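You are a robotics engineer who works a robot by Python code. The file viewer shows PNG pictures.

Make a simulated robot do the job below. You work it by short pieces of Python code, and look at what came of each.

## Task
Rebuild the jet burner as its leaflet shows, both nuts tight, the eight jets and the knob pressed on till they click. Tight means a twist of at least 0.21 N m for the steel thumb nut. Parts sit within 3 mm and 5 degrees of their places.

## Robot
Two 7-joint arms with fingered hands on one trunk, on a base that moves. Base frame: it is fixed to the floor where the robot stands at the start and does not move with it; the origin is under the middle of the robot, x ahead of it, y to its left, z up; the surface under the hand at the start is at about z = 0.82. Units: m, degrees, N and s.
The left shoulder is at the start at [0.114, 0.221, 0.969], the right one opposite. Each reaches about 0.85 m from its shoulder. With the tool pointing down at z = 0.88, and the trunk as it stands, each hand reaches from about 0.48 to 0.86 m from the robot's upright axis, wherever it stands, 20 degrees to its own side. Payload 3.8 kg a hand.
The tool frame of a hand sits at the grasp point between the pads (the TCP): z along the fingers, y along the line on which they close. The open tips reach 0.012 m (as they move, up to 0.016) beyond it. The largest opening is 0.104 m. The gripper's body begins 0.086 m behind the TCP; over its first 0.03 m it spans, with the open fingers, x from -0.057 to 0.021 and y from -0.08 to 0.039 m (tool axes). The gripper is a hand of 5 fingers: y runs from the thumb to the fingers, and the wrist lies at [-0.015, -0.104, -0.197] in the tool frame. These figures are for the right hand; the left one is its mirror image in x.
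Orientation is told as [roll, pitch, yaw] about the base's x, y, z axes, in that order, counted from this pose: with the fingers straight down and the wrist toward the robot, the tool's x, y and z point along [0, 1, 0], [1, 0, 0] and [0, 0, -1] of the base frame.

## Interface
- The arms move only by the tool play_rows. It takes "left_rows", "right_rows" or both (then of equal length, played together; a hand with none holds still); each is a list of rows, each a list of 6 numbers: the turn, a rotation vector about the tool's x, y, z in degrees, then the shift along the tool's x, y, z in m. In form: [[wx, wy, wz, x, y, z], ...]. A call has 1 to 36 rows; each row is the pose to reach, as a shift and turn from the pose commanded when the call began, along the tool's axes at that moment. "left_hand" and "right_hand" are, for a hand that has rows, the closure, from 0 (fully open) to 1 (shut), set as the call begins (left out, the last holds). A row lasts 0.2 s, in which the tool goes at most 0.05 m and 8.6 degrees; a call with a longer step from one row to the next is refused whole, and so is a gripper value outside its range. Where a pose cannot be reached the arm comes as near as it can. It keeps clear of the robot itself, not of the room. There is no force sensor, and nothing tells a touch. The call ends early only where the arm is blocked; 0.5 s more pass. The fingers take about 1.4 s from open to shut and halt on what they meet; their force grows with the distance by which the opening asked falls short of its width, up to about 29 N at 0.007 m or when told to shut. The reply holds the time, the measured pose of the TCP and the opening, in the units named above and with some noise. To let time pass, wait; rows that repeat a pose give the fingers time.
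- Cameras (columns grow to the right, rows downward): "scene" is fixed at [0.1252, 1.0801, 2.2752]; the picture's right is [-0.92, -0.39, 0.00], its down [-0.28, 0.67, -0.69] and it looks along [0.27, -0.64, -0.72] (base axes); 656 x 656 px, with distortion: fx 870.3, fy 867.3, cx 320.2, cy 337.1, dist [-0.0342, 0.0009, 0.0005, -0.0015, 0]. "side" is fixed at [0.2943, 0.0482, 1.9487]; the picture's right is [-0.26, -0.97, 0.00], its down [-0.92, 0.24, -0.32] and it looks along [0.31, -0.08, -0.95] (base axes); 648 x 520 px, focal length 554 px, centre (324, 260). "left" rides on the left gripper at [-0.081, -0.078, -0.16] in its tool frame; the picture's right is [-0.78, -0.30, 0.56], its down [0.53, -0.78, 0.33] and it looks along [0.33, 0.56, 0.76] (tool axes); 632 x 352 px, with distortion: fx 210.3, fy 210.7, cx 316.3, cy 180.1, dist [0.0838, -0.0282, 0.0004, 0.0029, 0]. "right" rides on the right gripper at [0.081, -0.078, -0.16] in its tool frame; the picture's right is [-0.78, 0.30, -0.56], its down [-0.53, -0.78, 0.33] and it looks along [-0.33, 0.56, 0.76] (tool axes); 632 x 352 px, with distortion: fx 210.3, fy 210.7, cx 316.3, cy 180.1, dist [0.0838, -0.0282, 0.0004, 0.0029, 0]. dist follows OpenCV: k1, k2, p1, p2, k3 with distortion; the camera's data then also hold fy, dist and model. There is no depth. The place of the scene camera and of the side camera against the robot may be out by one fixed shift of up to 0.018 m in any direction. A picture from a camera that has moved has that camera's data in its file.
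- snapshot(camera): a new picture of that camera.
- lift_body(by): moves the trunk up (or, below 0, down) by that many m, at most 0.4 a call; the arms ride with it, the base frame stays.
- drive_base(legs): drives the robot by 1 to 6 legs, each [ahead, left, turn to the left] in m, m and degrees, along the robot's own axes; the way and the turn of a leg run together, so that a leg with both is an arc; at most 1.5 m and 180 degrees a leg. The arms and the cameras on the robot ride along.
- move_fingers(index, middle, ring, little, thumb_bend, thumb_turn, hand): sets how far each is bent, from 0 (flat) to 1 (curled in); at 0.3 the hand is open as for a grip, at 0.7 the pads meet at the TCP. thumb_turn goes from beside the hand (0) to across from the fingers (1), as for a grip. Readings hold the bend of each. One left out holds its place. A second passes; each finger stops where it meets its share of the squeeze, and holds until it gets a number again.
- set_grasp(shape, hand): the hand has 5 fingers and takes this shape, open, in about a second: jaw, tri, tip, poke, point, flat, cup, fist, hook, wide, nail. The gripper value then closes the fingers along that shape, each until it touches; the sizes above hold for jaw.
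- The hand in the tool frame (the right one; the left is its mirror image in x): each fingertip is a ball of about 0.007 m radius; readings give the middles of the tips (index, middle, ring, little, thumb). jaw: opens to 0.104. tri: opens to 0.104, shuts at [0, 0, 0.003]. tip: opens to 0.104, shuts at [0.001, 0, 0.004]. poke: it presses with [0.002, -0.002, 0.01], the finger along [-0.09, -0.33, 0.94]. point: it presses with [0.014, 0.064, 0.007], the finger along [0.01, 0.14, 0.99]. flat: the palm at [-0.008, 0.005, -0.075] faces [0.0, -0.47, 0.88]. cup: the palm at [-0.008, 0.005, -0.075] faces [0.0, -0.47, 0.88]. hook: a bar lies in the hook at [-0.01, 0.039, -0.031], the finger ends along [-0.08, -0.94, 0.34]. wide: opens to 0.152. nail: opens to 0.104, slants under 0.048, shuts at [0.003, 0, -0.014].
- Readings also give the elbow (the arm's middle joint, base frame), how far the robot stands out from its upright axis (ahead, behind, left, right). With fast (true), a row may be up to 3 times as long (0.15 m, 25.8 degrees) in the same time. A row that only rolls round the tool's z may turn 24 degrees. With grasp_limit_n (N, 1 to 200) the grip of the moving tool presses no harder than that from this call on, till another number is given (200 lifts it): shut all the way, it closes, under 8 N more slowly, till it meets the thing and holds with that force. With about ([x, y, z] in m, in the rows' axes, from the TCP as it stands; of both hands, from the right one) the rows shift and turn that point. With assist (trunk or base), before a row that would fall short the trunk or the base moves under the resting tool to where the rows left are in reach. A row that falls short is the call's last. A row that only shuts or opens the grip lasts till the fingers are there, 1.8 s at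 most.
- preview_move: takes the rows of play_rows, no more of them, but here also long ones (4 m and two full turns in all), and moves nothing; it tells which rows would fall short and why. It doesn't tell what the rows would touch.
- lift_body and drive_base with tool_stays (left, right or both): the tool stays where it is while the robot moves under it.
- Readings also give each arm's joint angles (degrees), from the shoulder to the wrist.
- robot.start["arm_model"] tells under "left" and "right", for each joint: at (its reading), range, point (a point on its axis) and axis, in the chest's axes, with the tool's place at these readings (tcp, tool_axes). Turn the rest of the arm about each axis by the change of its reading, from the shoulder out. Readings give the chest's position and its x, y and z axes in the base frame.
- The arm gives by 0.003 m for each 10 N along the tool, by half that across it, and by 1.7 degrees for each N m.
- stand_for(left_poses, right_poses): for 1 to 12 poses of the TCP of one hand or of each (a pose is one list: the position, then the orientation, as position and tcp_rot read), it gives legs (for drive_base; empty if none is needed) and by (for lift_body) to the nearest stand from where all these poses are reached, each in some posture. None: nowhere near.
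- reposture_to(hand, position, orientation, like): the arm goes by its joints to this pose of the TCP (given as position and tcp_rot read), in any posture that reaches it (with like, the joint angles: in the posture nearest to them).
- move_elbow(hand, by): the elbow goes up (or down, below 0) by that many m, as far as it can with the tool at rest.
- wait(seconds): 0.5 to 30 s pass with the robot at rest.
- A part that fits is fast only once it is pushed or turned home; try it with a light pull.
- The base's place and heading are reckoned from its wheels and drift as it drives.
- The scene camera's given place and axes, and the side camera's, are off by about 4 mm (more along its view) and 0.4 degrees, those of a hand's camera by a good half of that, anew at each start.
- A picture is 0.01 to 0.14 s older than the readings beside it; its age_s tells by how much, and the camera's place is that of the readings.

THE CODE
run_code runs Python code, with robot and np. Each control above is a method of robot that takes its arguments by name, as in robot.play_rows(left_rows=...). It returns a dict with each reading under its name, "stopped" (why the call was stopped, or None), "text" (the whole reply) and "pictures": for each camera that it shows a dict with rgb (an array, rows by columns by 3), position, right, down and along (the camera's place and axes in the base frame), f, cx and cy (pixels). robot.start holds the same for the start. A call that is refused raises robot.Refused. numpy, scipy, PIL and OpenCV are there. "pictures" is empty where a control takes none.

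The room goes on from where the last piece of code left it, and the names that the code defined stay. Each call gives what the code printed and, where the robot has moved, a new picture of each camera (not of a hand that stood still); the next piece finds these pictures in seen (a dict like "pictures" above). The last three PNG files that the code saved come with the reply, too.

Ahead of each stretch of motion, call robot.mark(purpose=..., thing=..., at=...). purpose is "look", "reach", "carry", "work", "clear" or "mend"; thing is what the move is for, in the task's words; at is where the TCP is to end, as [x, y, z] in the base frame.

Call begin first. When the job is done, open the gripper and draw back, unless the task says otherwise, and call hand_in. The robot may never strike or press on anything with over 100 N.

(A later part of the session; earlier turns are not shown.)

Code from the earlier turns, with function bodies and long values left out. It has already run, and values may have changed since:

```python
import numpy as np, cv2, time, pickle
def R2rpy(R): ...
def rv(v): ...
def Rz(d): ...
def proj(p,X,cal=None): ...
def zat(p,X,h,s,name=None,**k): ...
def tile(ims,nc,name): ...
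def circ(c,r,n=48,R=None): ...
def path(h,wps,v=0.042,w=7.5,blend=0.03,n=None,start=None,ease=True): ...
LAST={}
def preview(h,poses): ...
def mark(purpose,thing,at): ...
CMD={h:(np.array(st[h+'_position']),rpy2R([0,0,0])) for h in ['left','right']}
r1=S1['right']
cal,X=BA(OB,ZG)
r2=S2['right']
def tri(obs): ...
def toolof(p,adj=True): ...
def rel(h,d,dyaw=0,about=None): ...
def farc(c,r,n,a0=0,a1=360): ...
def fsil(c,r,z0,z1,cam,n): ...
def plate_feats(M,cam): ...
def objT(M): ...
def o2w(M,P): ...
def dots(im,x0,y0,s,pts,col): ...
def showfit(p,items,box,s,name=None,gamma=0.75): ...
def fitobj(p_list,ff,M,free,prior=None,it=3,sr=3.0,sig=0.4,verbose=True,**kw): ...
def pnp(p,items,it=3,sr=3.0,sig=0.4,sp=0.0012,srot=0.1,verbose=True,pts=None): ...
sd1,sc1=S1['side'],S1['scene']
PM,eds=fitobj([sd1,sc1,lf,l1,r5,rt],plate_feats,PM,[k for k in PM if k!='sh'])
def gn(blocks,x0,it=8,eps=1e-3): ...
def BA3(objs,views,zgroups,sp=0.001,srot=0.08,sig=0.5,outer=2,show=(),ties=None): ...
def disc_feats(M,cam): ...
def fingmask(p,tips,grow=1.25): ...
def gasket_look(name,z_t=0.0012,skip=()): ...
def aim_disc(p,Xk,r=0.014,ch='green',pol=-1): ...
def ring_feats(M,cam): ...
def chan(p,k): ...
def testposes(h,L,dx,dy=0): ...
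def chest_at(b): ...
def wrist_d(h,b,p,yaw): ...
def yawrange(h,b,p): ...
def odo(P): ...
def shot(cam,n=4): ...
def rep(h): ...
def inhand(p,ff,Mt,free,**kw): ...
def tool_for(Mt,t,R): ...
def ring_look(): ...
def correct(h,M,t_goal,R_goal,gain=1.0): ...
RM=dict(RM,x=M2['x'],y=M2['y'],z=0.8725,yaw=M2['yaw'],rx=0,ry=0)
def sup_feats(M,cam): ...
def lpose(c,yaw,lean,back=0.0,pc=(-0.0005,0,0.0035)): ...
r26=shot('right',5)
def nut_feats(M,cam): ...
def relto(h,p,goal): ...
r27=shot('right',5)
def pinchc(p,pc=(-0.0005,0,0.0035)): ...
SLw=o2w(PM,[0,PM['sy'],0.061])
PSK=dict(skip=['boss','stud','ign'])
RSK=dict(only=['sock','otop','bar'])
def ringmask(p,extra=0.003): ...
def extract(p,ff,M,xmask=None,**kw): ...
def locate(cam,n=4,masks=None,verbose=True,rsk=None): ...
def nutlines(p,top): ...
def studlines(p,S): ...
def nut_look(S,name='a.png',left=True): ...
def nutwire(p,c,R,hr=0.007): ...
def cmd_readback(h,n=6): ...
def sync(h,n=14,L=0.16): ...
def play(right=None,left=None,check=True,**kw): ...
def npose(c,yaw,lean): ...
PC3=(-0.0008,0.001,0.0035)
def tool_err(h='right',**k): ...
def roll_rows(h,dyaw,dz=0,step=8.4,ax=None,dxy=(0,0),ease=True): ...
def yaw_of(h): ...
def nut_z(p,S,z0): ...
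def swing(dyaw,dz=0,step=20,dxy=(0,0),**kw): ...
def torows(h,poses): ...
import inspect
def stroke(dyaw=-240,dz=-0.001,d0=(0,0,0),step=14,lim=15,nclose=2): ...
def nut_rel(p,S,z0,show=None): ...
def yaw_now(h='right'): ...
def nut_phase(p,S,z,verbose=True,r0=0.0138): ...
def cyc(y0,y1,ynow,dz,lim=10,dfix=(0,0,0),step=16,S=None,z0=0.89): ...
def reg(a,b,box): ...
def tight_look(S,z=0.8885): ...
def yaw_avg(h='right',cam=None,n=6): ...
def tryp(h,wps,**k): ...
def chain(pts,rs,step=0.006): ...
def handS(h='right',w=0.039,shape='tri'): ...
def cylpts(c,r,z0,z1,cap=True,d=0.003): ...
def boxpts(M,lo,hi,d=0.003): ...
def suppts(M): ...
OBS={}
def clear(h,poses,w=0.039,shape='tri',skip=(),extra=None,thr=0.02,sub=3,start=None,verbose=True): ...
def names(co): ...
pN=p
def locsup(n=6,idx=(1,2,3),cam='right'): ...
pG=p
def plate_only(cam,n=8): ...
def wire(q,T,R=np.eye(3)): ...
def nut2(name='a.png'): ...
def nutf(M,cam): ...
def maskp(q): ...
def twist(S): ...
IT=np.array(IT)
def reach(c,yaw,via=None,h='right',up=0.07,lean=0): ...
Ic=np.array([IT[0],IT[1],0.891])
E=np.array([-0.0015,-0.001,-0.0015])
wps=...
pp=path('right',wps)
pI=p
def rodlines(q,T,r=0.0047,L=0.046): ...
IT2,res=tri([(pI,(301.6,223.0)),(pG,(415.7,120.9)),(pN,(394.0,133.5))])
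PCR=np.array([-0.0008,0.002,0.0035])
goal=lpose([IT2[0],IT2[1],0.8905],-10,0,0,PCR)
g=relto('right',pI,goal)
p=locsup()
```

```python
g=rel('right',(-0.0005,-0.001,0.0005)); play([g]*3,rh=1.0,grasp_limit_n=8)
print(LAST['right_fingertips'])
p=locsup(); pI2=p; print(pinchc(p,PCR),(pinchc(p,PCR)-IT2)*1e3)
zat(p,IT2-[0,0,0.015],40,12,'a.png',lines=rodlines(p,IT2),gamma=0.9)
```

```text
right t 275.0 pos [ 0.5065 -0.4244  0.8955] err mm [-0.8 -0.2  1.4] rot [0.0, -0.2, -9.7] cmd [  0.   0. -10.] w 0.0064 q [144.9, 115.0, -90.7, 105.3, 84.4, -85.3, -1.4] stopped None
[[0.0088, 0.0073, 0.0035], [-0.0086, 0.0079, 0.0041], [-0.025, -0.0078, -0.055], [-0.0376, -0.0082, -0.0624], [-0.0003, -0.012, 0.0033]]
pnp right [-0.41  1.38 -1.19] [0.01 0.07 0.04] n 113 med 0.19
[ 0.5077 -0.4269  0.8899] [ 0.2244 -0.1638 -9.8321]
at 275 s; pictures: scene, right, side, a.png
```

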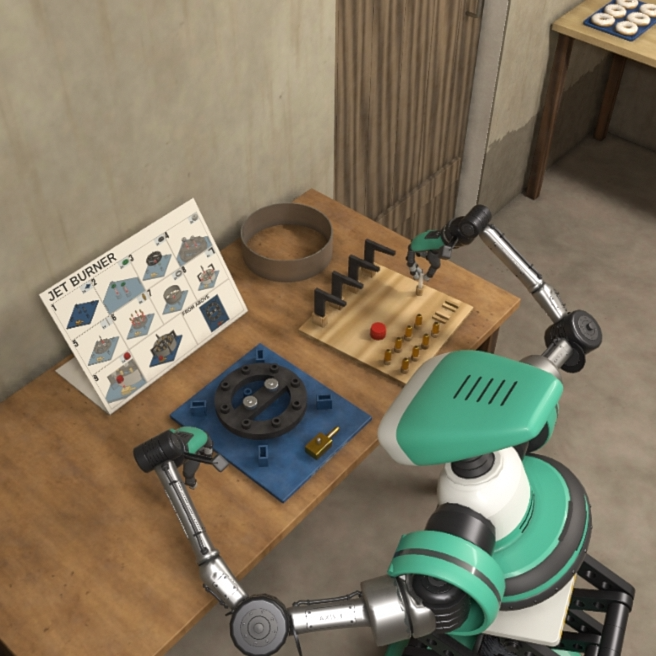

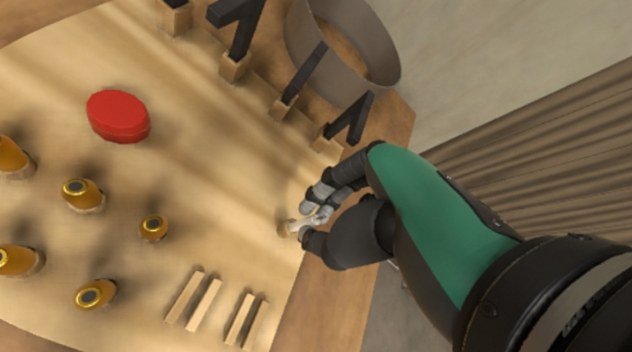

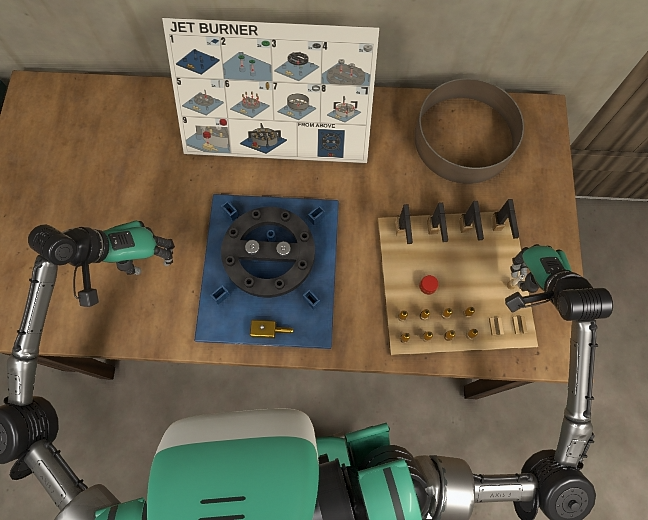

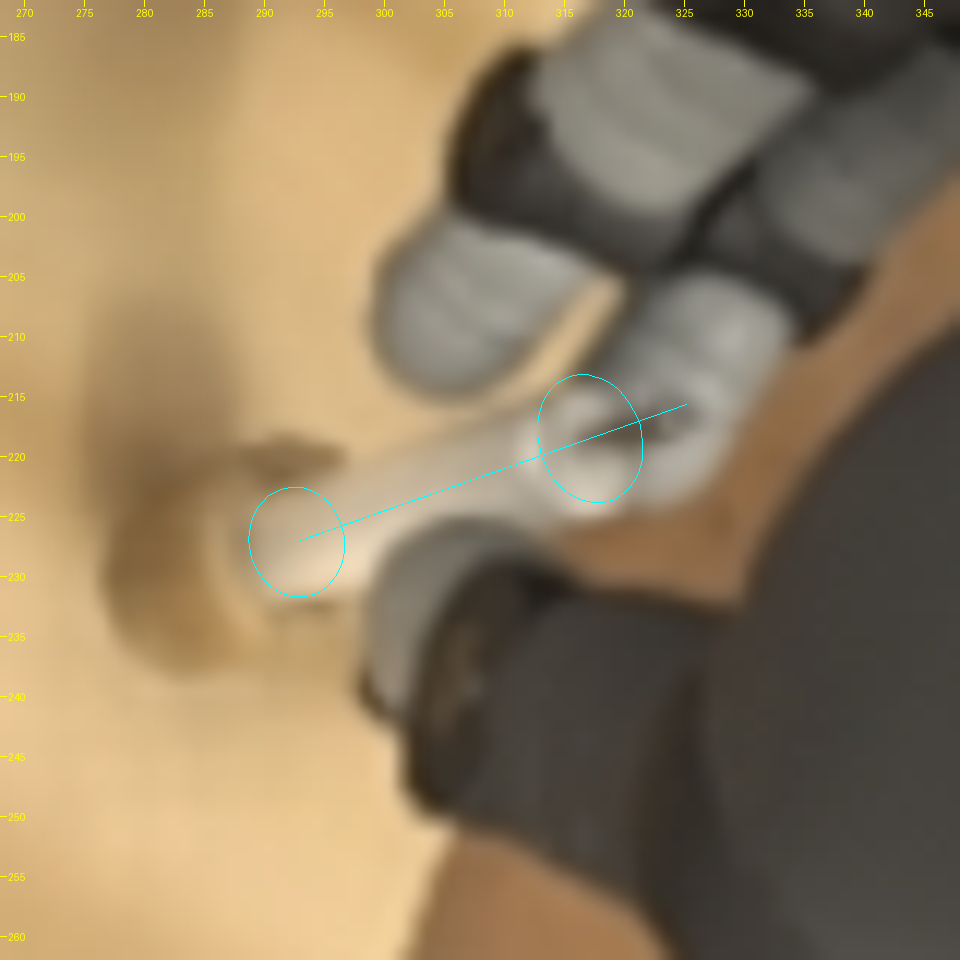

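```python
ISw=o2w(PM,[PM['ix'],0,PM['ih']]); print(ISw)
mark('carry','igniter',[ISw[0],ISw[1],0.894])
RODX=np.array([[-0.0008,0.002,0.0035+z_,0.005] for z_ in np.arange(0.01,0.056,0.005)])
E=np.array([-0.0022,-0.0012,-0.0008]); cI=np.array([ISw[0],ISw[1],0.8899+0.050])-E
up=[rel('right',(0,0,d)) for d in(0.004,0.014,0.028)]
wps=[rel('right',(0,0,0.05)),lpose([0.525,-0.24,0.965],-10,0,0,PCR),lpose([0.65,-0.05,0.972],-10,0,0,PCR),lpose(cI+[0,0,0.028],-10,0,0,PCR),lpose(cI,-10,0,0,PCR)]
pp=up+path('right',wps,start=up[-1]); clear('right',pp,w=0.007,extra=RODX,skip=['I']); print(len(pp))
play(pp)
p=locate('right',n=6); l=locate('left',n=8); Pt,Rt=toolof(p); T=pinchc(p,PCR)+[0,0,0.0098]; print((Pt-CMD['right'][0])*1e3,T)
def sockl(q,S,r=0.005): return [proj(q,circ(S,r))]
tile([zat(p,T-[0,0,0.04],40,9,lines=rodlines(p,T,L=0.0677)+sockl(p,ISw),gamma=0.7),zat(l,T-[0,0,0.04],40,9,lines=rodlines(l,T,L=0.0677)+sockl(l,ISw),gamma=0.7)],2,'a.png')
```

```text
[0.7395 0.0343 0.8597]
clear: table -0mm row1 load, ring 16mm row19 load
19
right t 279.2 pos [0.7394 0.0387 0.9454] err mm [-0.5  2.1  1.2] rot [0.0, 0.2, -9.5] cmd [  0.   0. -10.] w 0.0018 q [136.3, 38.1, -93.2, 94.7, 76.7, -85.4, 66.1] stopped None
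pnp right [-0.25 -1.76 -0.04] [0.35 0.04 0.09] n 197 med 0.27
pnp left [ 0.68 -2.29  0.19] [ 0.14 -0.01 -0.19] n 238 med 0.26
[-2.5032 -0.388  -0.6225] [0.7392 0.0351 0.9499]
at 279 s; pictures: scene, right, side, a.png
```

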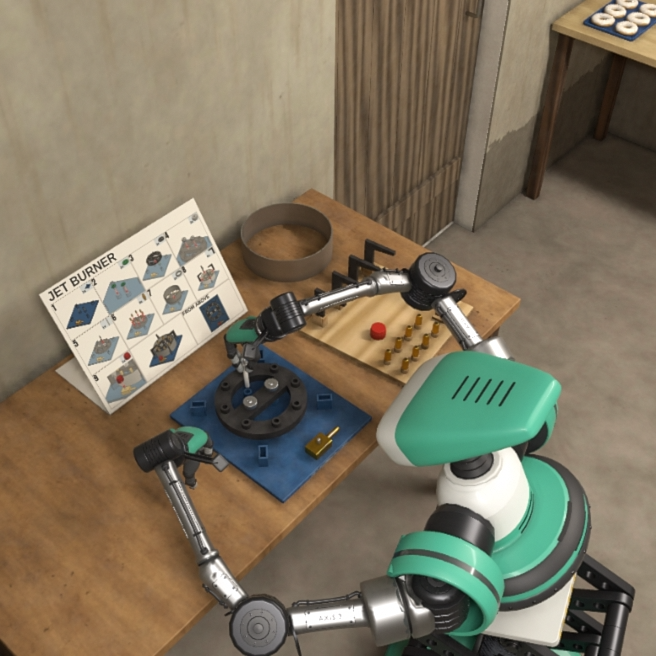

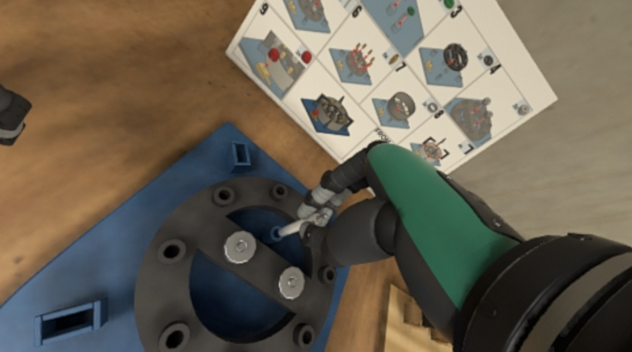

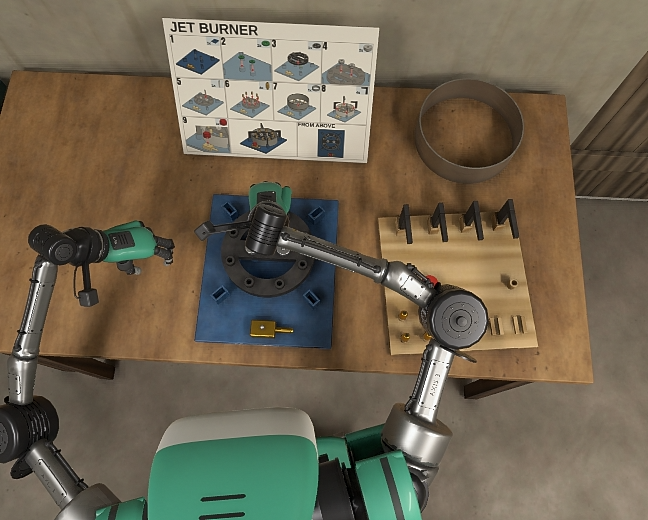

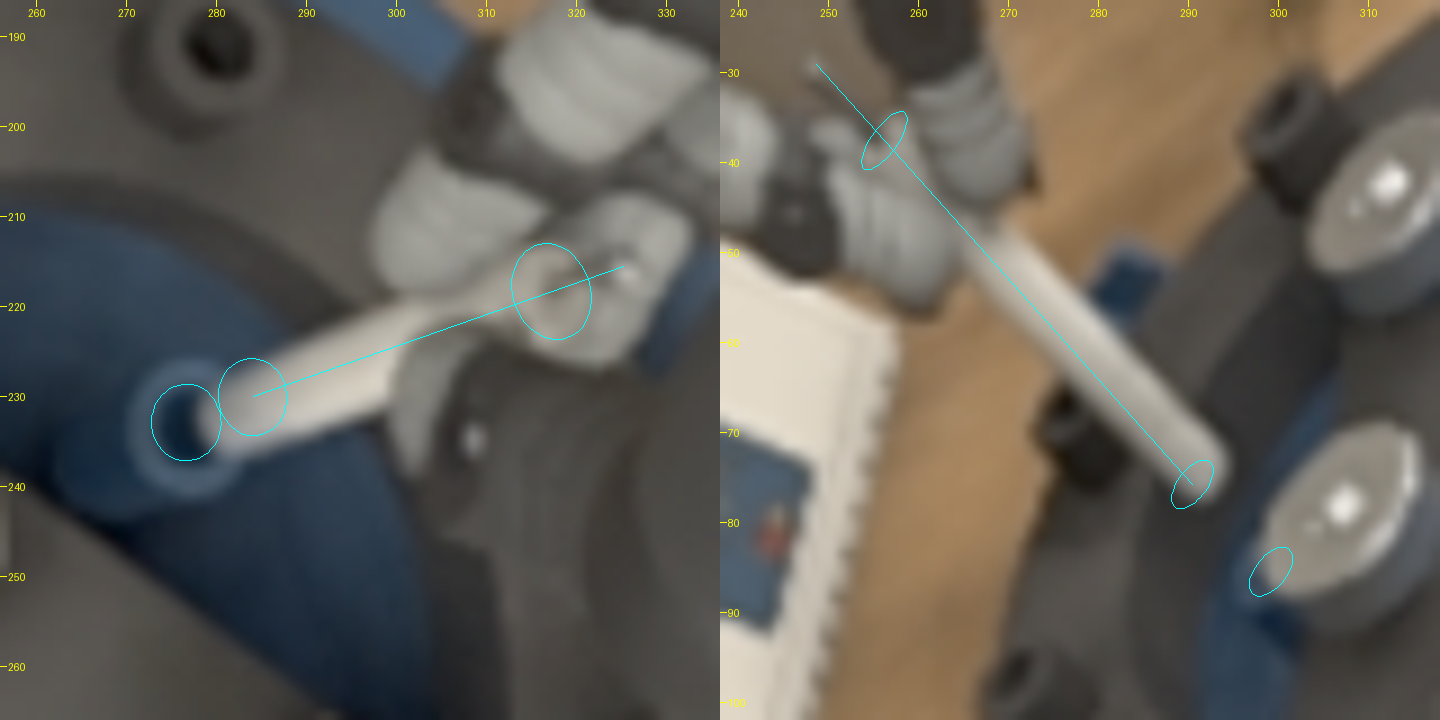

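```python
print(LAST['right_fingertips'])
sC=shot('side',8); sC['masks']=[]
for nm,bx in(('valve',(245,315,300,342)),('slotNL',(208,285,234,306)),('slotNR',(298,287,324,308))): print(nm,reg(sd1,sC,bx))
pnp(sC,[(plate_feats,PM,dict(PSK,xmask=[ringmask]))],sp=0.0015,verbose=True)
p2=plate_only('right'); l2=plate_only('left')
for vs in([p2],[l2],[p2,l2,sC]):
    M,e=fitobj(vs,ring_feats,dict(RM),['x','y','yaw'] if len(vs)==1 else ['x','y','yaw','z','rx','ry'],verbose=False,**RSK); print({k:round(float(M[k]),4) for k in('x','y','z','yaw','rx','ry')})
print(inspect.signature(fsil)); print([np.shape(a) for a in fsil([0,0,0],0.005,0,0.03,np.array([0.1,0,0.1]),5)], fsil([0,0,0],0.005,0,0.03,np.array([0.1,0,0.1]),2))
print(farc([0,0,0],0.005,3,0,90))
```

```text
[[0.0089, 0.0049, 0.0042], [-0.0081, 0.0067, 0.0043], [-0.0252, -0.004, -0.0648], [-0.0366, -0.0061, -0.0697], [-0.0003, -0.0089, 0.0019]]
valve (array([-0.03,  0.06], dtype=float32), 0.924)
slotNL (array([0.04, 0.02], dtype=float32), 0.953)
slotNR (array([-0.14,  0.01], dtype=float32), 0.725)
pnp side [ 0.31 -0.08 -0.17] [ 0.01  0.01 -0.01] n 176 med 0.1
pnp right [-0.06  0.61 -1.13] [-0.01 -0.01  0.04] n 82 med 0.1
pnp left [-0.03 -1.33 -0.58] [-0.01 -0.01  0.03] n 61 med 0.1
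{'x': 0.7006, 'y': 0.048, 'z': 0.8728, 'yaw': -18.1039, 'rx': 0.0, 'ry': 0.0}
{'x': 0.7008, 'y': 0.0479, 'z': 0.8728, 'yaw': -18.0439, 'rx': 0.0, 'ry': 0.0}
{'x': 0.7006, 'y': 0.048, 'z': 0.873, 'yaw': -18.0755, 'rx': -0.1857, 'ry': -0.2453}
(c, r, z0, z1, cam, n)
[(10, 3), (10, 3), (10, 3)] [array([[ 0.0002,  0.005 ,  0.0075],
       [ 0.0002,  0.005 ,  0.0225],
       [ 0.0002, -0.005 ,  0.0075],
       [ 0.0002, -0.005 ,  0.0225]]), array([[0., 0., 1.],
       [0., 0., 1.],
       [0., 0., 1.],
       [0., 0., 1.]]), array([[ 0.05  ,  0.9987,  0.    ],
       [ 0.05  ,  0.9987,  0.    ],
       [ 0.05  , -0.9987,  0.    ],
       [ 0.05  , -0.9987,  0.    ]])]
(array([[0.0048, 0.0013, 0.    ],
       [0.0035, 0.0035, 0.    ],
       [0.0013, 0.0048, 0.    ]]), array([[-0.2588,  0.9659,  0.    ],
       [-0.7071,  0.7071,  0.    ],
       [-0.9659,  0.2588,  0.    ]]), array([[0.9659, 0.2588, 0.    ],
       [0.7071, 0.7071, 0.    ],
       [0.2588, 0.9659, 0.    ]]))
at 279 s; pictures: none, as the robot has not moved
```

```python
RM.update(x=0.7006,y=0.0480,z=0.8729,yaw=-18.08,rx=-0.15,ry=-0.22)
def socks(): return [o2w(RM,Rz(22.5+45*i)@np.array([RM['jr'],0,0])+[0,0,RM['jh']]) for i in range(8)]
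SOCK=socks(); print(np.round(SOCK,4))
p=locate('right',n=8); l=locate('left',n=8); Pt,Rt=toolof(p)
def rod_feats(M,cam):
    a=np.degrees(np.arctan2(cam[1],cam[0]))
    return {'sil':(*fsil([0,0,0],M['r'],0.003,0.040,cam,16),'gray',-1),'end':(*farc([0,0,0.0003],M['r'],10,a-70,a+70),'gray',-1)}
M0=dict(x=0.7360,y=0.0358,z=0.8822,yaw=0,rx=0.5,ry=2.8,r=0.0047)
MI,e=fitobj([maskp(p),maskp(l)],rod_feats,M0,['x','y','z','rx','ry','r'],sr=2.5)
t,R=objT(MI); print(t,R[:,2],'top',t+R[:,2]*0.0677,'pinch',pinchc(p,PCR))
def rodw(q,M): 
    t,R=objT(M); return [proj(q,circ(t+R[:,2]*z_,M['r'],R=R)) for z_ in(0,0.02,0.04,0.0677)]+[proj(q,np.array([t,t+R[:,2]*0.08]))]
tile([zat(q,t+[0,0,0.03],40,9,lines=rodw(q,MI)+sockl(q,ISw),gamma=0.7) for q in(p,l)],2,'a.png')
```

```text
[[ 0.7803  0.0542  0.8863]
 [ 0.7526  0.1088  0.886 ]
 [ 0.6944  0.1278  0.8857]
 [ 0.6398  0.1001  0.8857]
 [ 0.6208  0.0419  0.8858]
 [ 0.6485 -0.0127  0.8861]
 [ 0.7067 -0.0317  0.8864]
 [ 0.7613 -0.004   0.8864]]
pnp right [-0.    0.71 -1.07] [-0.03  0.    0.05] n 198 med 0.1
pnp left [-0.06 -1.69 -0.63] [ 0.05 -0.04 -0.02] n 237 med 0.19
{'x': (0.736, 0.0002), 'y': (0.0382, 0.0003), 'z': (0.8828, 0.0003), 'rx': (-2.9983, 1.1165), 'ry': (-0.2184, 0.7455), 'r': (0.0045, 0.0001)} n 90 med 0.1
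[0.736  0.0382 0.8828] [-0.0038  0.0523  0.9986] top [0.7358 0.0418 0.9504] pinch [0.7395 0.0365 0.9397]
at 279 s; pictures: a.png
```

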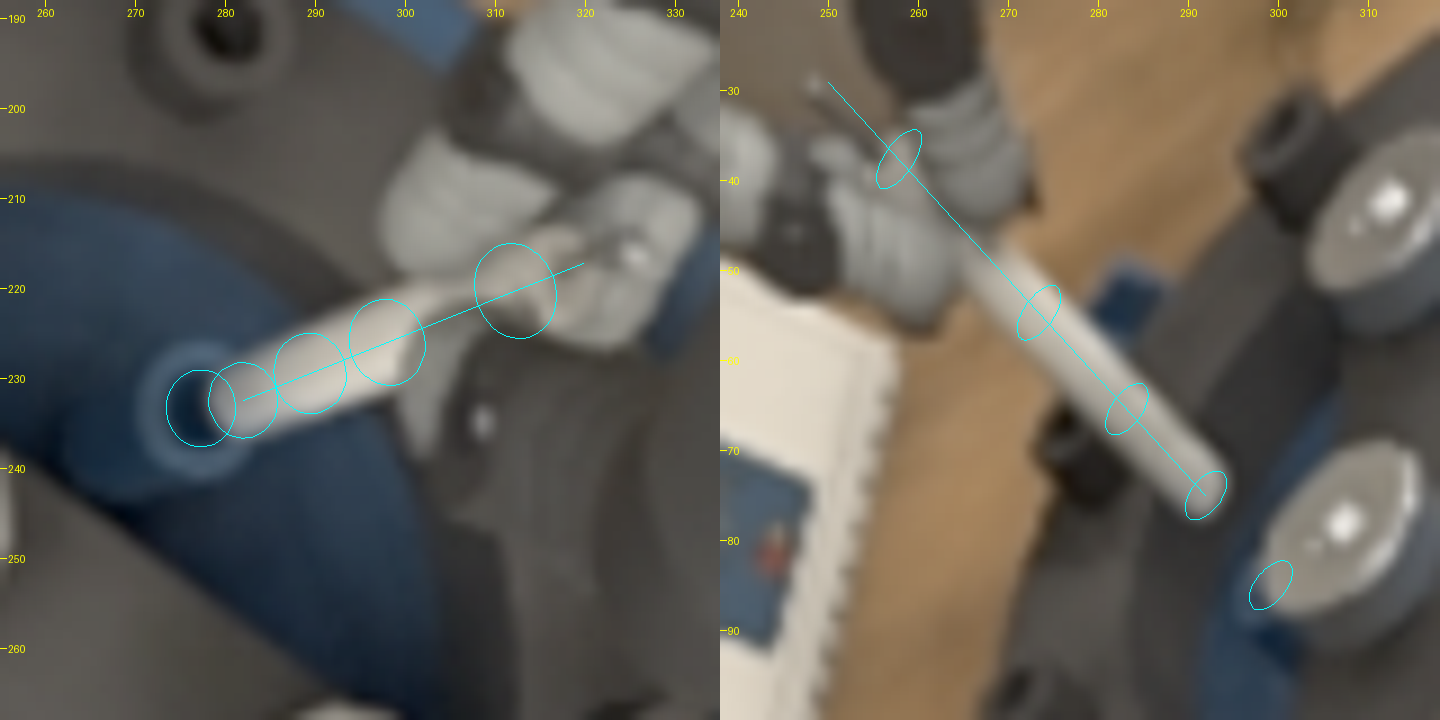

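```python
PT,res=tri([(p,(325.5,216.3)),(l,(248.3,29.4))]); print(PT,res)
ax=(PT-t)/np.linalg.norm(PT-t); print(ax,np.linalg.norm(PT-t))
def Rto(a,b=(0,0,1)):
    v=np.cross(a,b); s=np.linalg.norm(v); return np.eye(3) if s<1e-9 else rv(v/s*np.arctan2(s,np.dot(a,b)))
def place(h,p,t,ax,goal,gain=1.0,dyaw=0):
    """commanded pose that takes the held part's point t (axis ax), as seen in picture p, to goal, upright"""
    Pt,Rt=toolof(p); dR=Rz(dyaw)@Rto(ax); P,R=CMD[h]; Pn=np.array(goal)+dR@(Pt-t); return (P+gain*(Pn-Pt),dR@R)
IH=dict(t=Rt.T@(t-Pt),a=Rt.T@ax)
g=place('right',p,t,ax,ISw+[0,0,0.004]); print(g[0],R2rpy(g[1]))
mid=(g[0]+[0,0,0.012],g[1])
play([mid,(g[0]+[0,0,0.004],g[1]),g])
p=locate('right',n=8); l=locate('left',n=8); Pt,Rt=toolof(p); t=Pt+Rt@IH['t']; ax=Rt@IH['a']; print((t-ISw)*1e3,ax,LAST['right_fingertips'])
def rodw2(q,t,ax,r=0.0045): R=Rto((0,0,1),ax); return [proj(q,circ(t+ax*z_,r,R=R)) for z_ in(0,0.03,0.0677)]+[proj(q,np.array([t,t+ax*0.08]))]
tile([zat(q,t+[0,0,0.03],36,10,lines=rodw2(q,t,ax)+sockl(q,ISw),gamma=0.7) for q in(p,l)],2,'a.png')
```

```text
[0.7392 0.0364 0.9617] [ 0.0262 -0.3517  0.4561 -0.2679]
[ 0.0397 -0.0227  0.999 ] 0.07901620751562
[0.7409 0.034  0.9252] [-0.8872 -2.4657 -9.9809]
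right t 280.1 pos [0.7404 0.0347 0.9252] err mm [-0.5  0.7  0. ] rot [-0.9, -2.2, -9.6] cmd [ -0.9  -2.5 -10. ] w 0.0018 q [134.9, 39.7, -94.5, 98.6, 72.6, -83.8, 68.6] stopped None
pnp right [-1.15  0.56 -0.75] [-0.1   0.03  0.02] n 174 med 0.1
pnp left [ 0.07 -1.36 -0.69] [ 0.03 -0.03 -0.05] n 237 med 0.19
[-0.3592 -0.7697  4.0424] [ 0.0019 -0.0014  1.    ] [[0.0089, 0.0049, 0.0042], [-0.0081, 0.0067, 0.0043], [-0.0252, -0.004, -0.0648], [-0.0366, -0.0061, -0.0697], [-0.0003, -0.0089, 0.0019]]
at 280 s; pictures: scene, right, side, a.png
```

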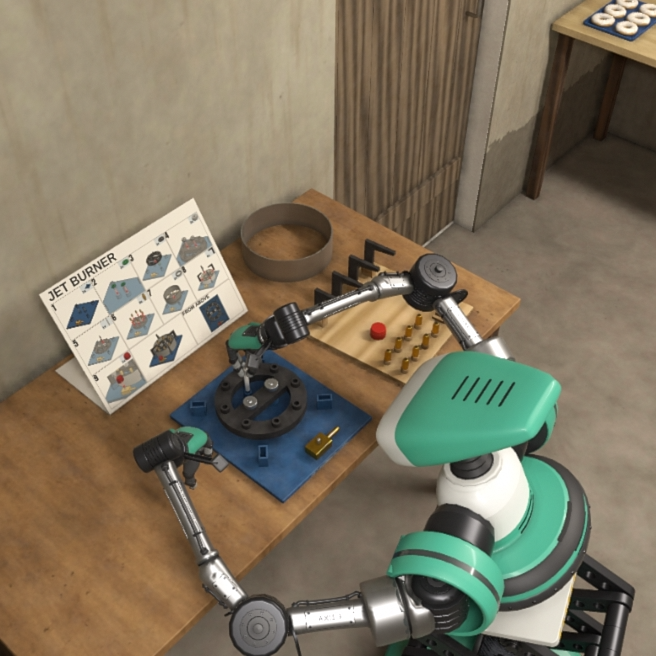

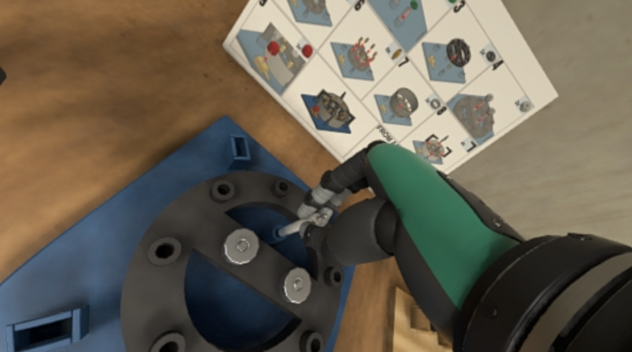

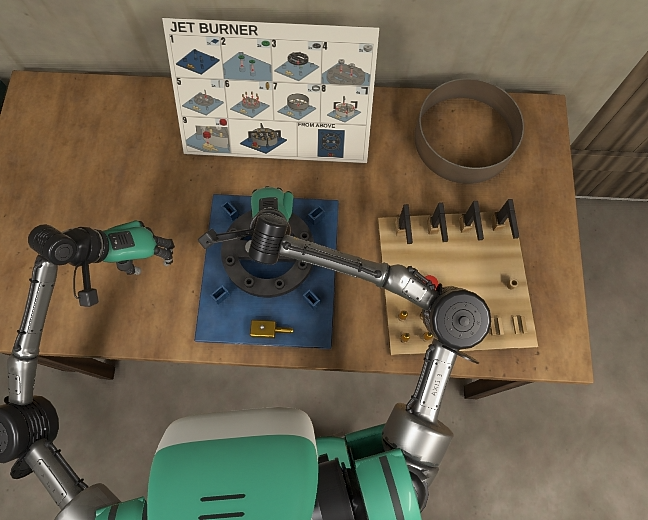

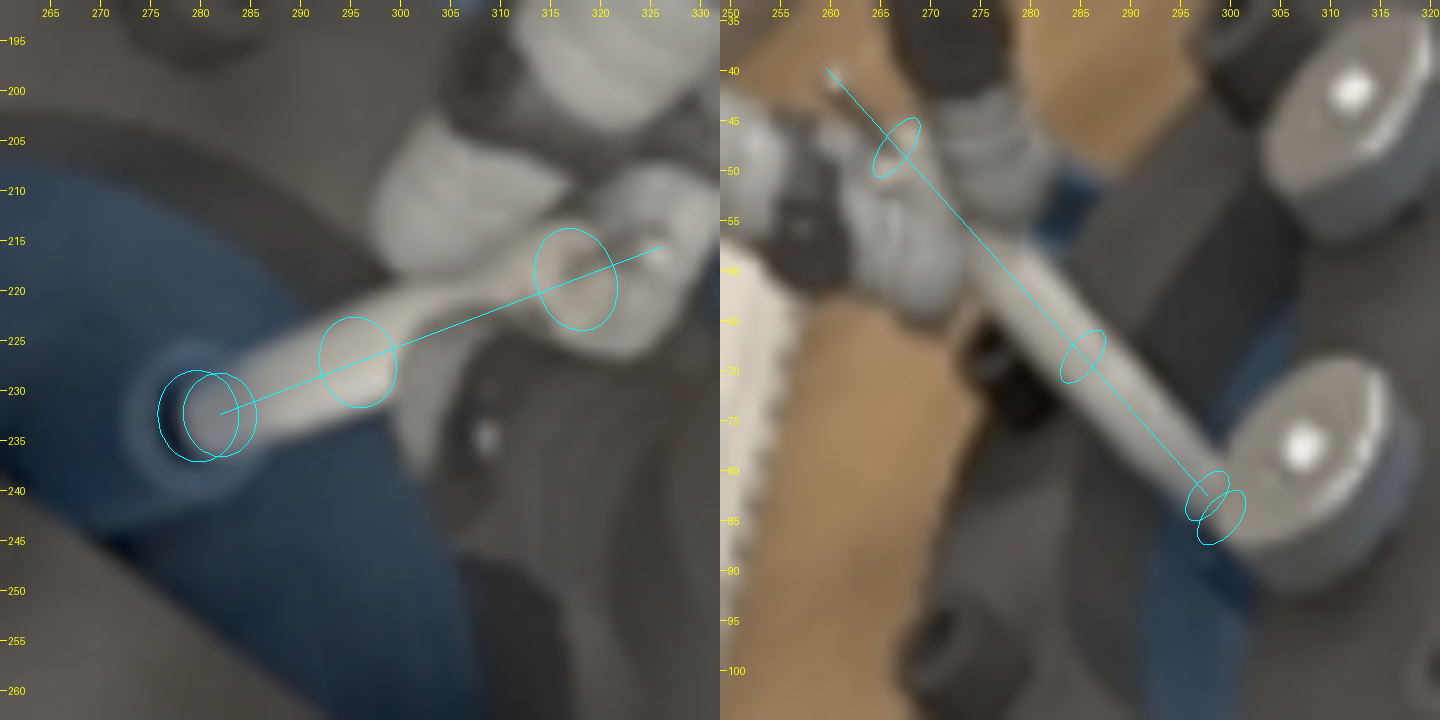

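```python
ab=CMD['right'][0]+CMD['right'][1]@IH['t']; d=np.array([0.0003,0.0009,0])
play([rel('right',d+[0,0,dz],dy,about=ab) for dz,dy in((-0.001,0),(-0.003,2),(-0.005,5),(-0.007,8),(-0.009,11))])
def ilook():
    p=locate('right',n=6,verbose=False); l=locate('left',n=8,verbose=False); Pt,Rt=toolof(p); t=Pt+Rt@IH['t']; ax=Rt@IH['a']; print((t-ISw)*1e3,ax,'err',(Pt-CMD['right'][0])*1e3,LAST['right_fingertips'])
    tile([zat(q,t+[0,0,0.035],36,10,lines=rodw2(q,t,ax)+sockl(q,ISw),gamma=0.7) for q in(p,l)],2,'a.png'); return p,l,t
p,l,t=ilook()
```

```text
right t 281.5 pos [0.7403 0.0342 0.9174] err mm [-0.8 -0.5  1.2] rot [-0.7, -2.6, 1.0] cmd [-0.9 -2.5  1. ] w 0.0016 q [133.0, 43.4, -94.0, 100.5, 73.9, -76.7, 58.3] stopped None
[ 0.2734 -1.0602 -4.5295] [-0.0034 -0.0004  1.    ] err [-2.4247 -0.9895 -0.5376] [[0.0089, 0.0049, 0.0042], [-0.0087, 0.0062, 0.0044], [-0.0252, -0.004, -0.0648], [-0.0366, -0.0061, -0.0697], [-0.0003, -0.0089, 0.0019]]
at 281 s; pictures: scene, right, side, a.png
```

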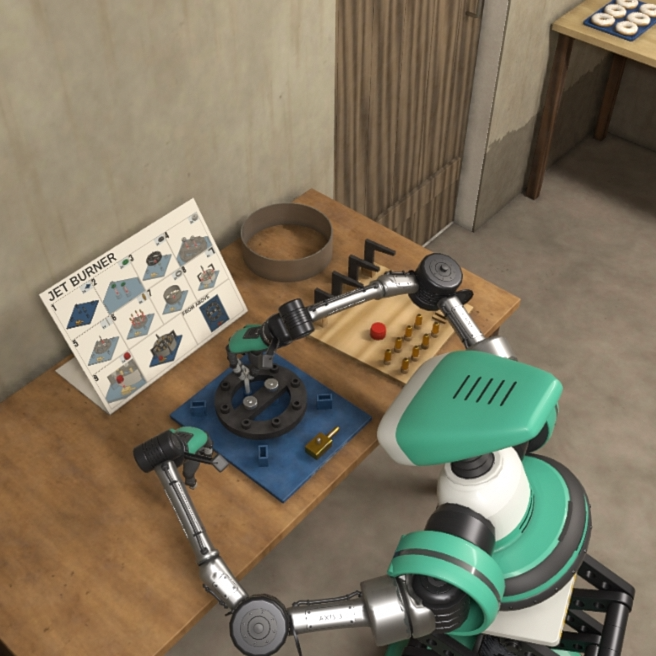

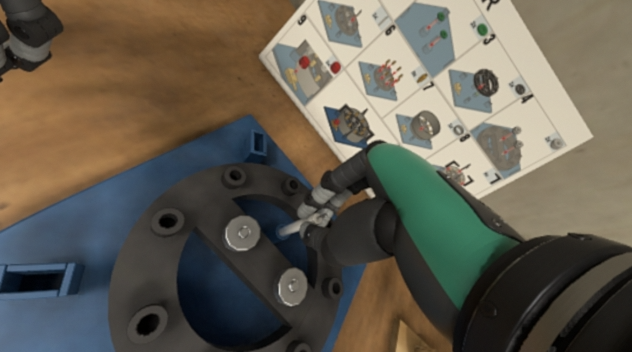

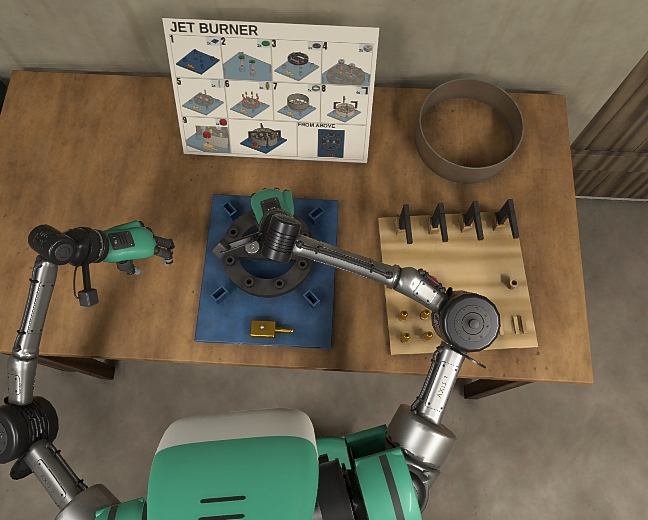

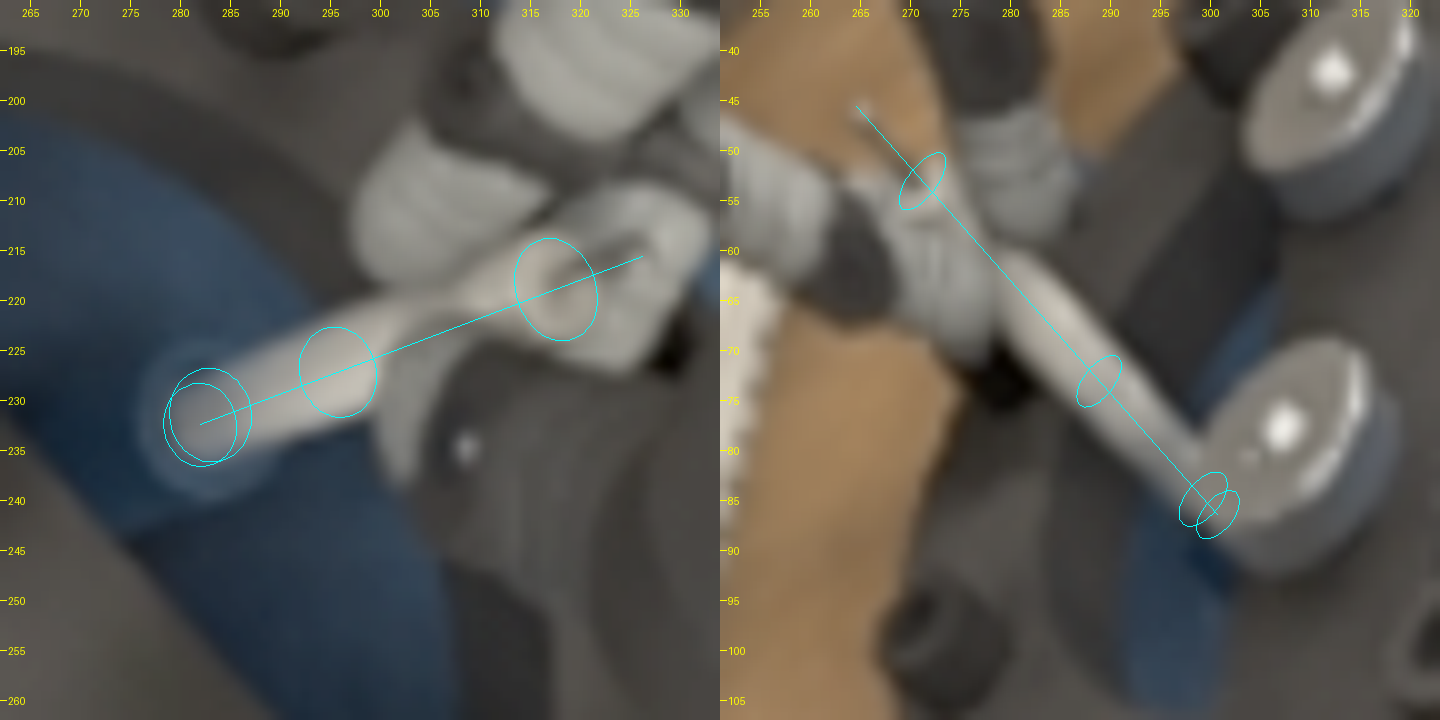

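```python
play([rel('right',(0,0.0008,-dz)) for dz in(0.004,0.009,0.014,0.018,0.021)])
p,l,t=ilook()
```

```text
right t 282.8 pos [0.741  0.0355 0.8958] err mm [-0.1 -0.   0.6] rot [-0.7, -2.5, 1.0] cmd [-0.9 -2.5  1. ] w 0.0016 q [130.9, 43.8, -94.8, 101.9, 71.6, -75.3, 60.0] stopped None
[  0.3134   0.528  -25.9781] [-0.001  -0.0015  1.    ] err [-2.2392 -0.271  -0.983 ] [[0.0089, 0.0049, 0.0042], [-0.0087, 0.0062, 0.0044], [-0.0252, -0.004, -0.0648], [-0.0366, -0.0061, -0.0697], [-0.0003, -0.0089, 0.0019]]
at 283 s; pictures: scene, right, side, a.png
```

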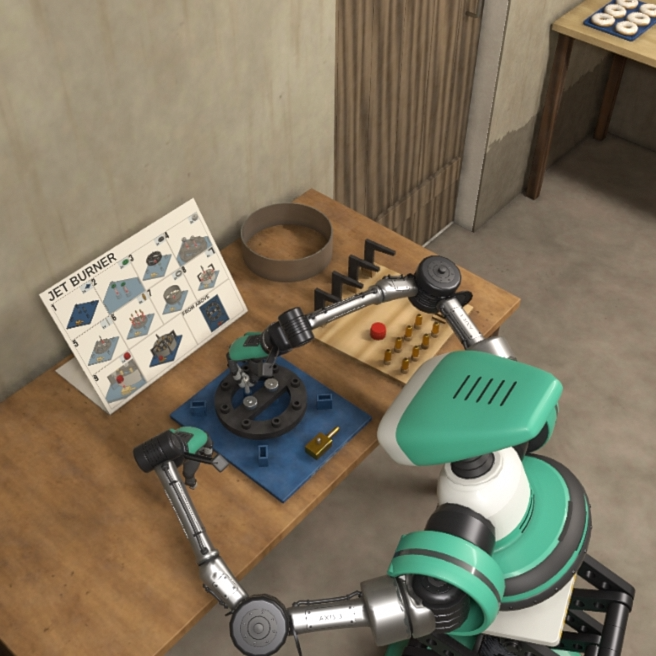

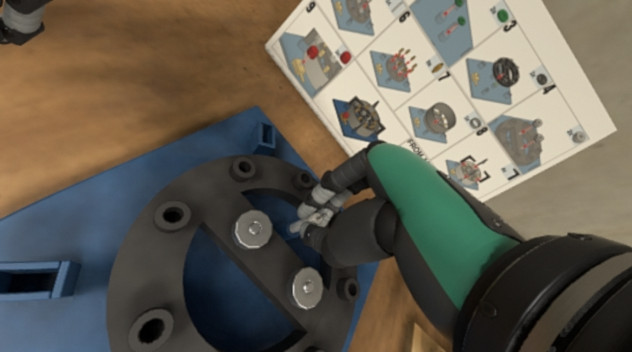

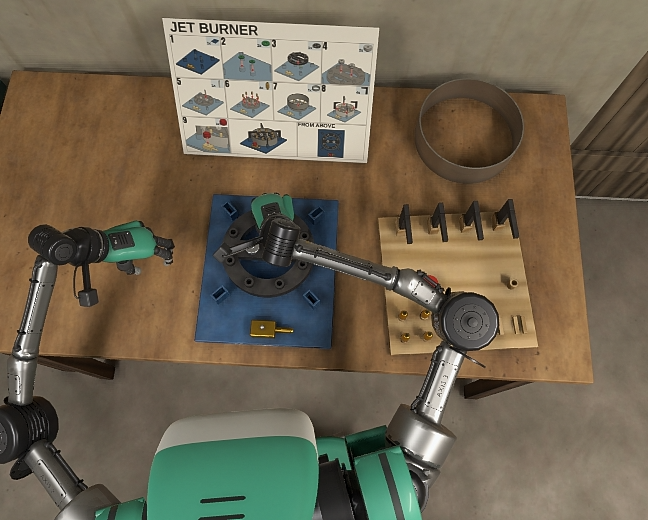

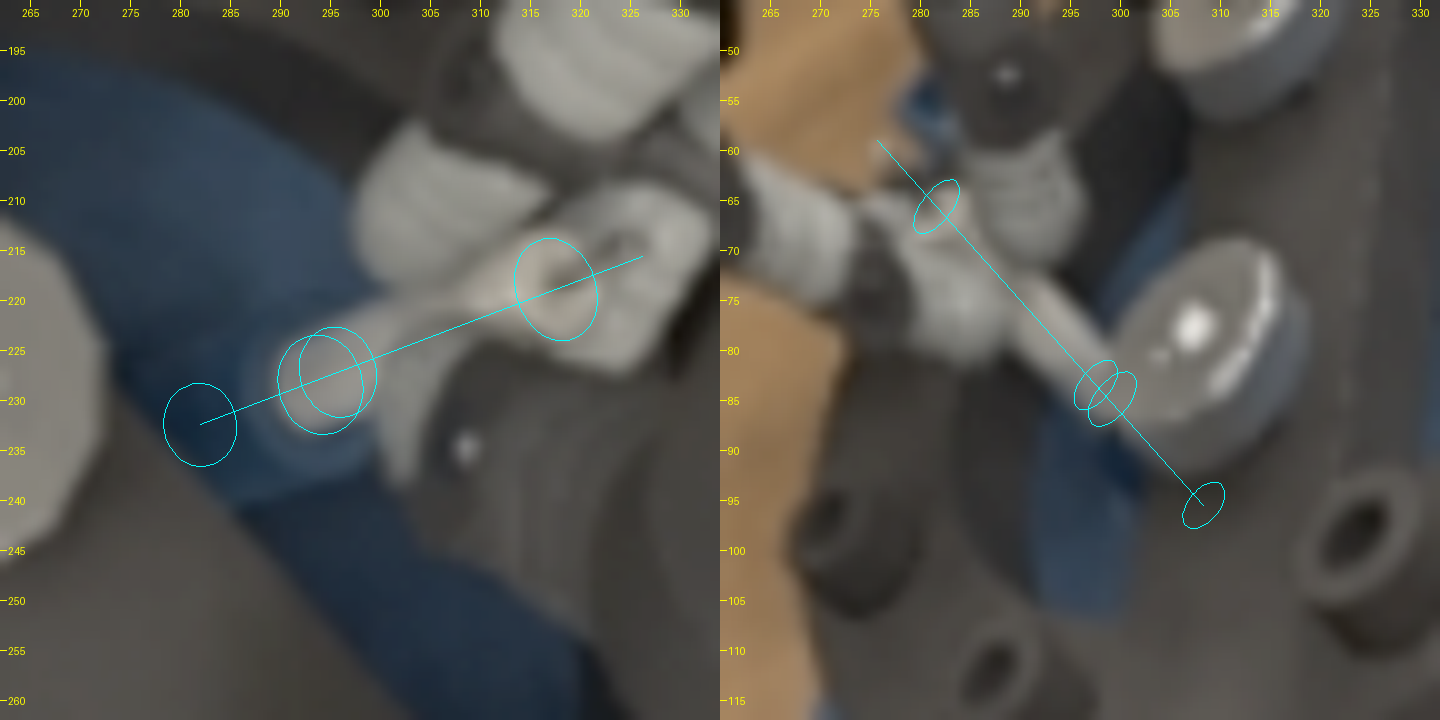

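```python
play([rel('right',(-0.0002,-0.0003,-dz)) for dz in(0.003,0.005)])
p,l,t=ilook()
```

```text
right t 283.3 pos [0.7383 0.0354 0.8939] err mm [-2.6  0.2  3.7] rot [-0.7, -2.7, 1.1] cmd [-0.9 -2.5  1. ] w 0.0016 q [130.7, 44.0, -94.9, 102.3, 71.2, -75.1, 60.3] stopped None
[ -0.2109   0.4166 -27.3558] [-0.004  -0.0016  1.    ] err [-2.7469 -0.0861  2.6361] [[0.0089, 0.0049, 0.0042], [-0.0087, 0.0062, 0.0044], [-0.0252, -0.004, -0.0648], [-0.0366, -0.0061, -0.0697], [-0.0003, -0.0089, 0.0019]]
at 283 s; pictures: scene, side, a.png
```

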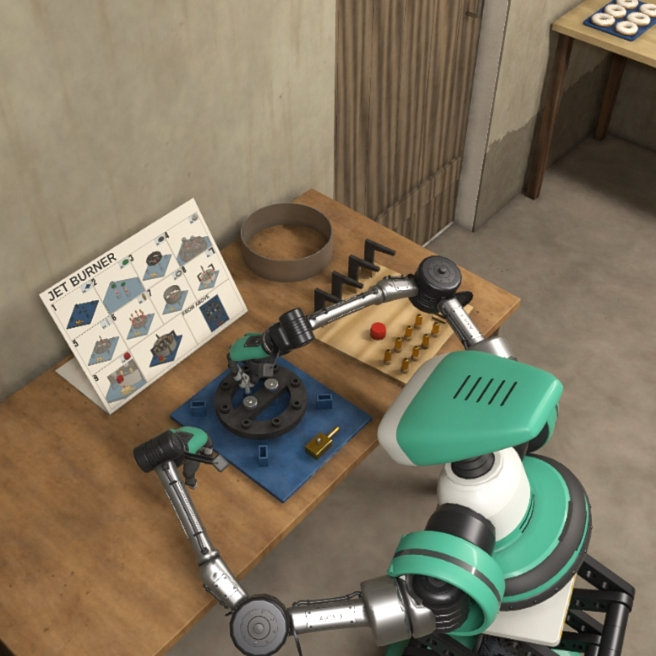

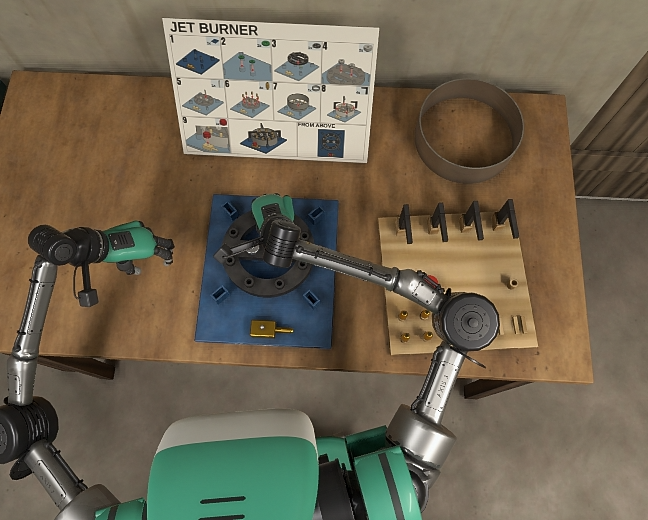

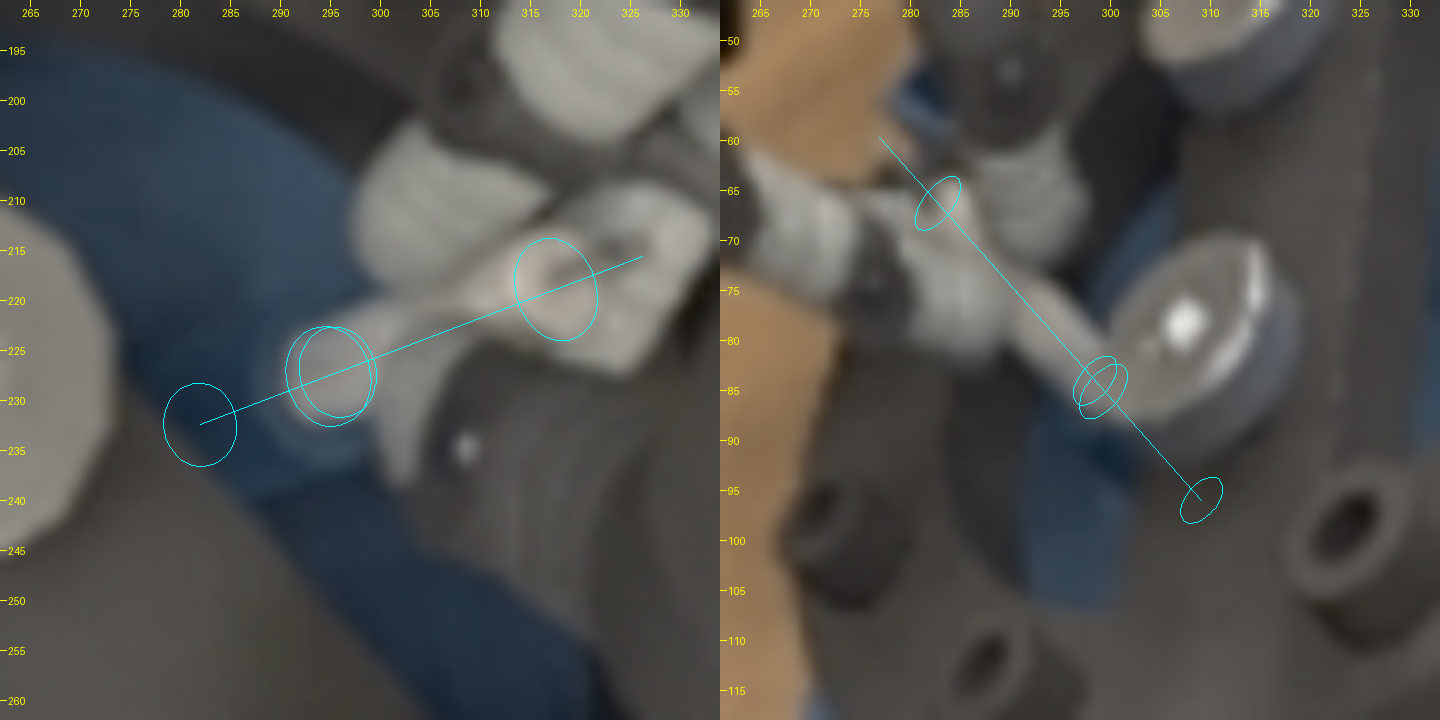

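```python
def jet_feats(M,cam):
    """origin: centre of the top"""
    a=np.degrees(np.arctan2(cam[1],cam[0]))
    return {'disc':(*farc([0,0,0],M['rd'],16),'sat',1),
            'sil':(*fsil([0,0,0],M['rb'],-M['hb']+0.001,-M['hc']-0.001,cam,10),'sat',-1),
            'low':(*farc([0,0,-M['hb']],M['rb'],10,a-70,a+70),'sat',-1)}
JM=dict(rd=0.0035,rb=0.007,hb=0.028,hc=0.007,yaw=0,rx=0,ry=0)
views=[maskp(q) for q in (pI,pI2,r1,r2,r26,r27)]
def inview(q,P): uv=proj(q,np.array([P]))[0]; return 25<uv[0]<(285 if uv[1]>130 else 370) and 20<uv[1]<330
JF={}
for i in range(1,9):
    P=X['J%d'%i]; vs=[q for q in views if inview(q,P)]
    if not vs: print(i,'none'); continue
    M,e=fitobj(vs,jet_feats,dict(JM,x=P[0],y=P[1],z=0.8714),['x','y','rd','rb','hb']+(['z'] if len(vs)>2 else []),verbose=False); JF[i]=M
    print(i,len(vs),{k:round(float(M[k]),4) for k in('x','y','z','rd','rb','hb')},np.round((np.array([M['x'],M['y']])-P[:2])*1e3,1))
def jetw(q,t,R=np.eye(3),M=None):
    M=M or JM; return [proj(q,circ(t+R[:,2]*z_,r_,R=R)) for z_,r_ in((0,M['rd']),(-M['hc'],M['rb']),(-M['hb'],M['rb']))]
tile([zat(q,objT(JF[i])[0]-[0,0,0.015],36,9,lines=jetw(q,objT(JF[i])[0],M=JF[i]),gamma=0.85) for q,i in((r26,4),(pI2,3),(r2,7),(pI,2))],2,'a.png')
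```

```text
1 2 {'x': 0.5012, 'y': -0.1858, 'z': 0.8714, 'rd': 0.0023, 'rb': 0.0072, 'hb': 0.0261} [ 0.2 -0.8]
2 4 {'x': 0.4905, 'y': -0.23, 'z': 0.8742, 'rd': 0.0026, 'rb': 0.0073, 'hb': 0.026} [-1.6 -0.7]
3 5 {'x': 0.4834, 'y': -0.2732, 'z': 0.8695, 'rd': 0.0025, 'rb': 0.0073, 'hb': 0.0263} [0.4 0.2]
4 5 {'x': 0.4741, 'y': -0.3176, 'z': 0.87, 'rd': 0.0026, 'rb': 0.0073, 'hb': 0.0265} [ 0.3 -0.2]
5 4 {'x': 0.4564, 'y': -0.1777, 'z': 0.8735, 'rd': 0.0023, 'rb': 0.0071, 'hb': 0.0267} [-0.8 -1.2]
6 2 {'x': 0.4479, 'y': -0.2207, 'z': 0.8714, 'rd': 0.0022, 'rb': 0.0072, 'hb': 0.0261} [-0.1 -0.2]
7 3 {'x': 0.4388, 'y': -0.2639, 'z': 0.8724, 'rd': 0.0027, 'rb': 0.0072, 'hb': 0.0239} [-0.1  0.5]
8 5 {'x': 0.4299, 'y': -0.3084, 'z': 0.8702, 'rd': 0.0025, 'rb': 0.0074, 'hb': 0.0278} [ 0.1 -0. ]
at 283 s; pictures: a.png
```

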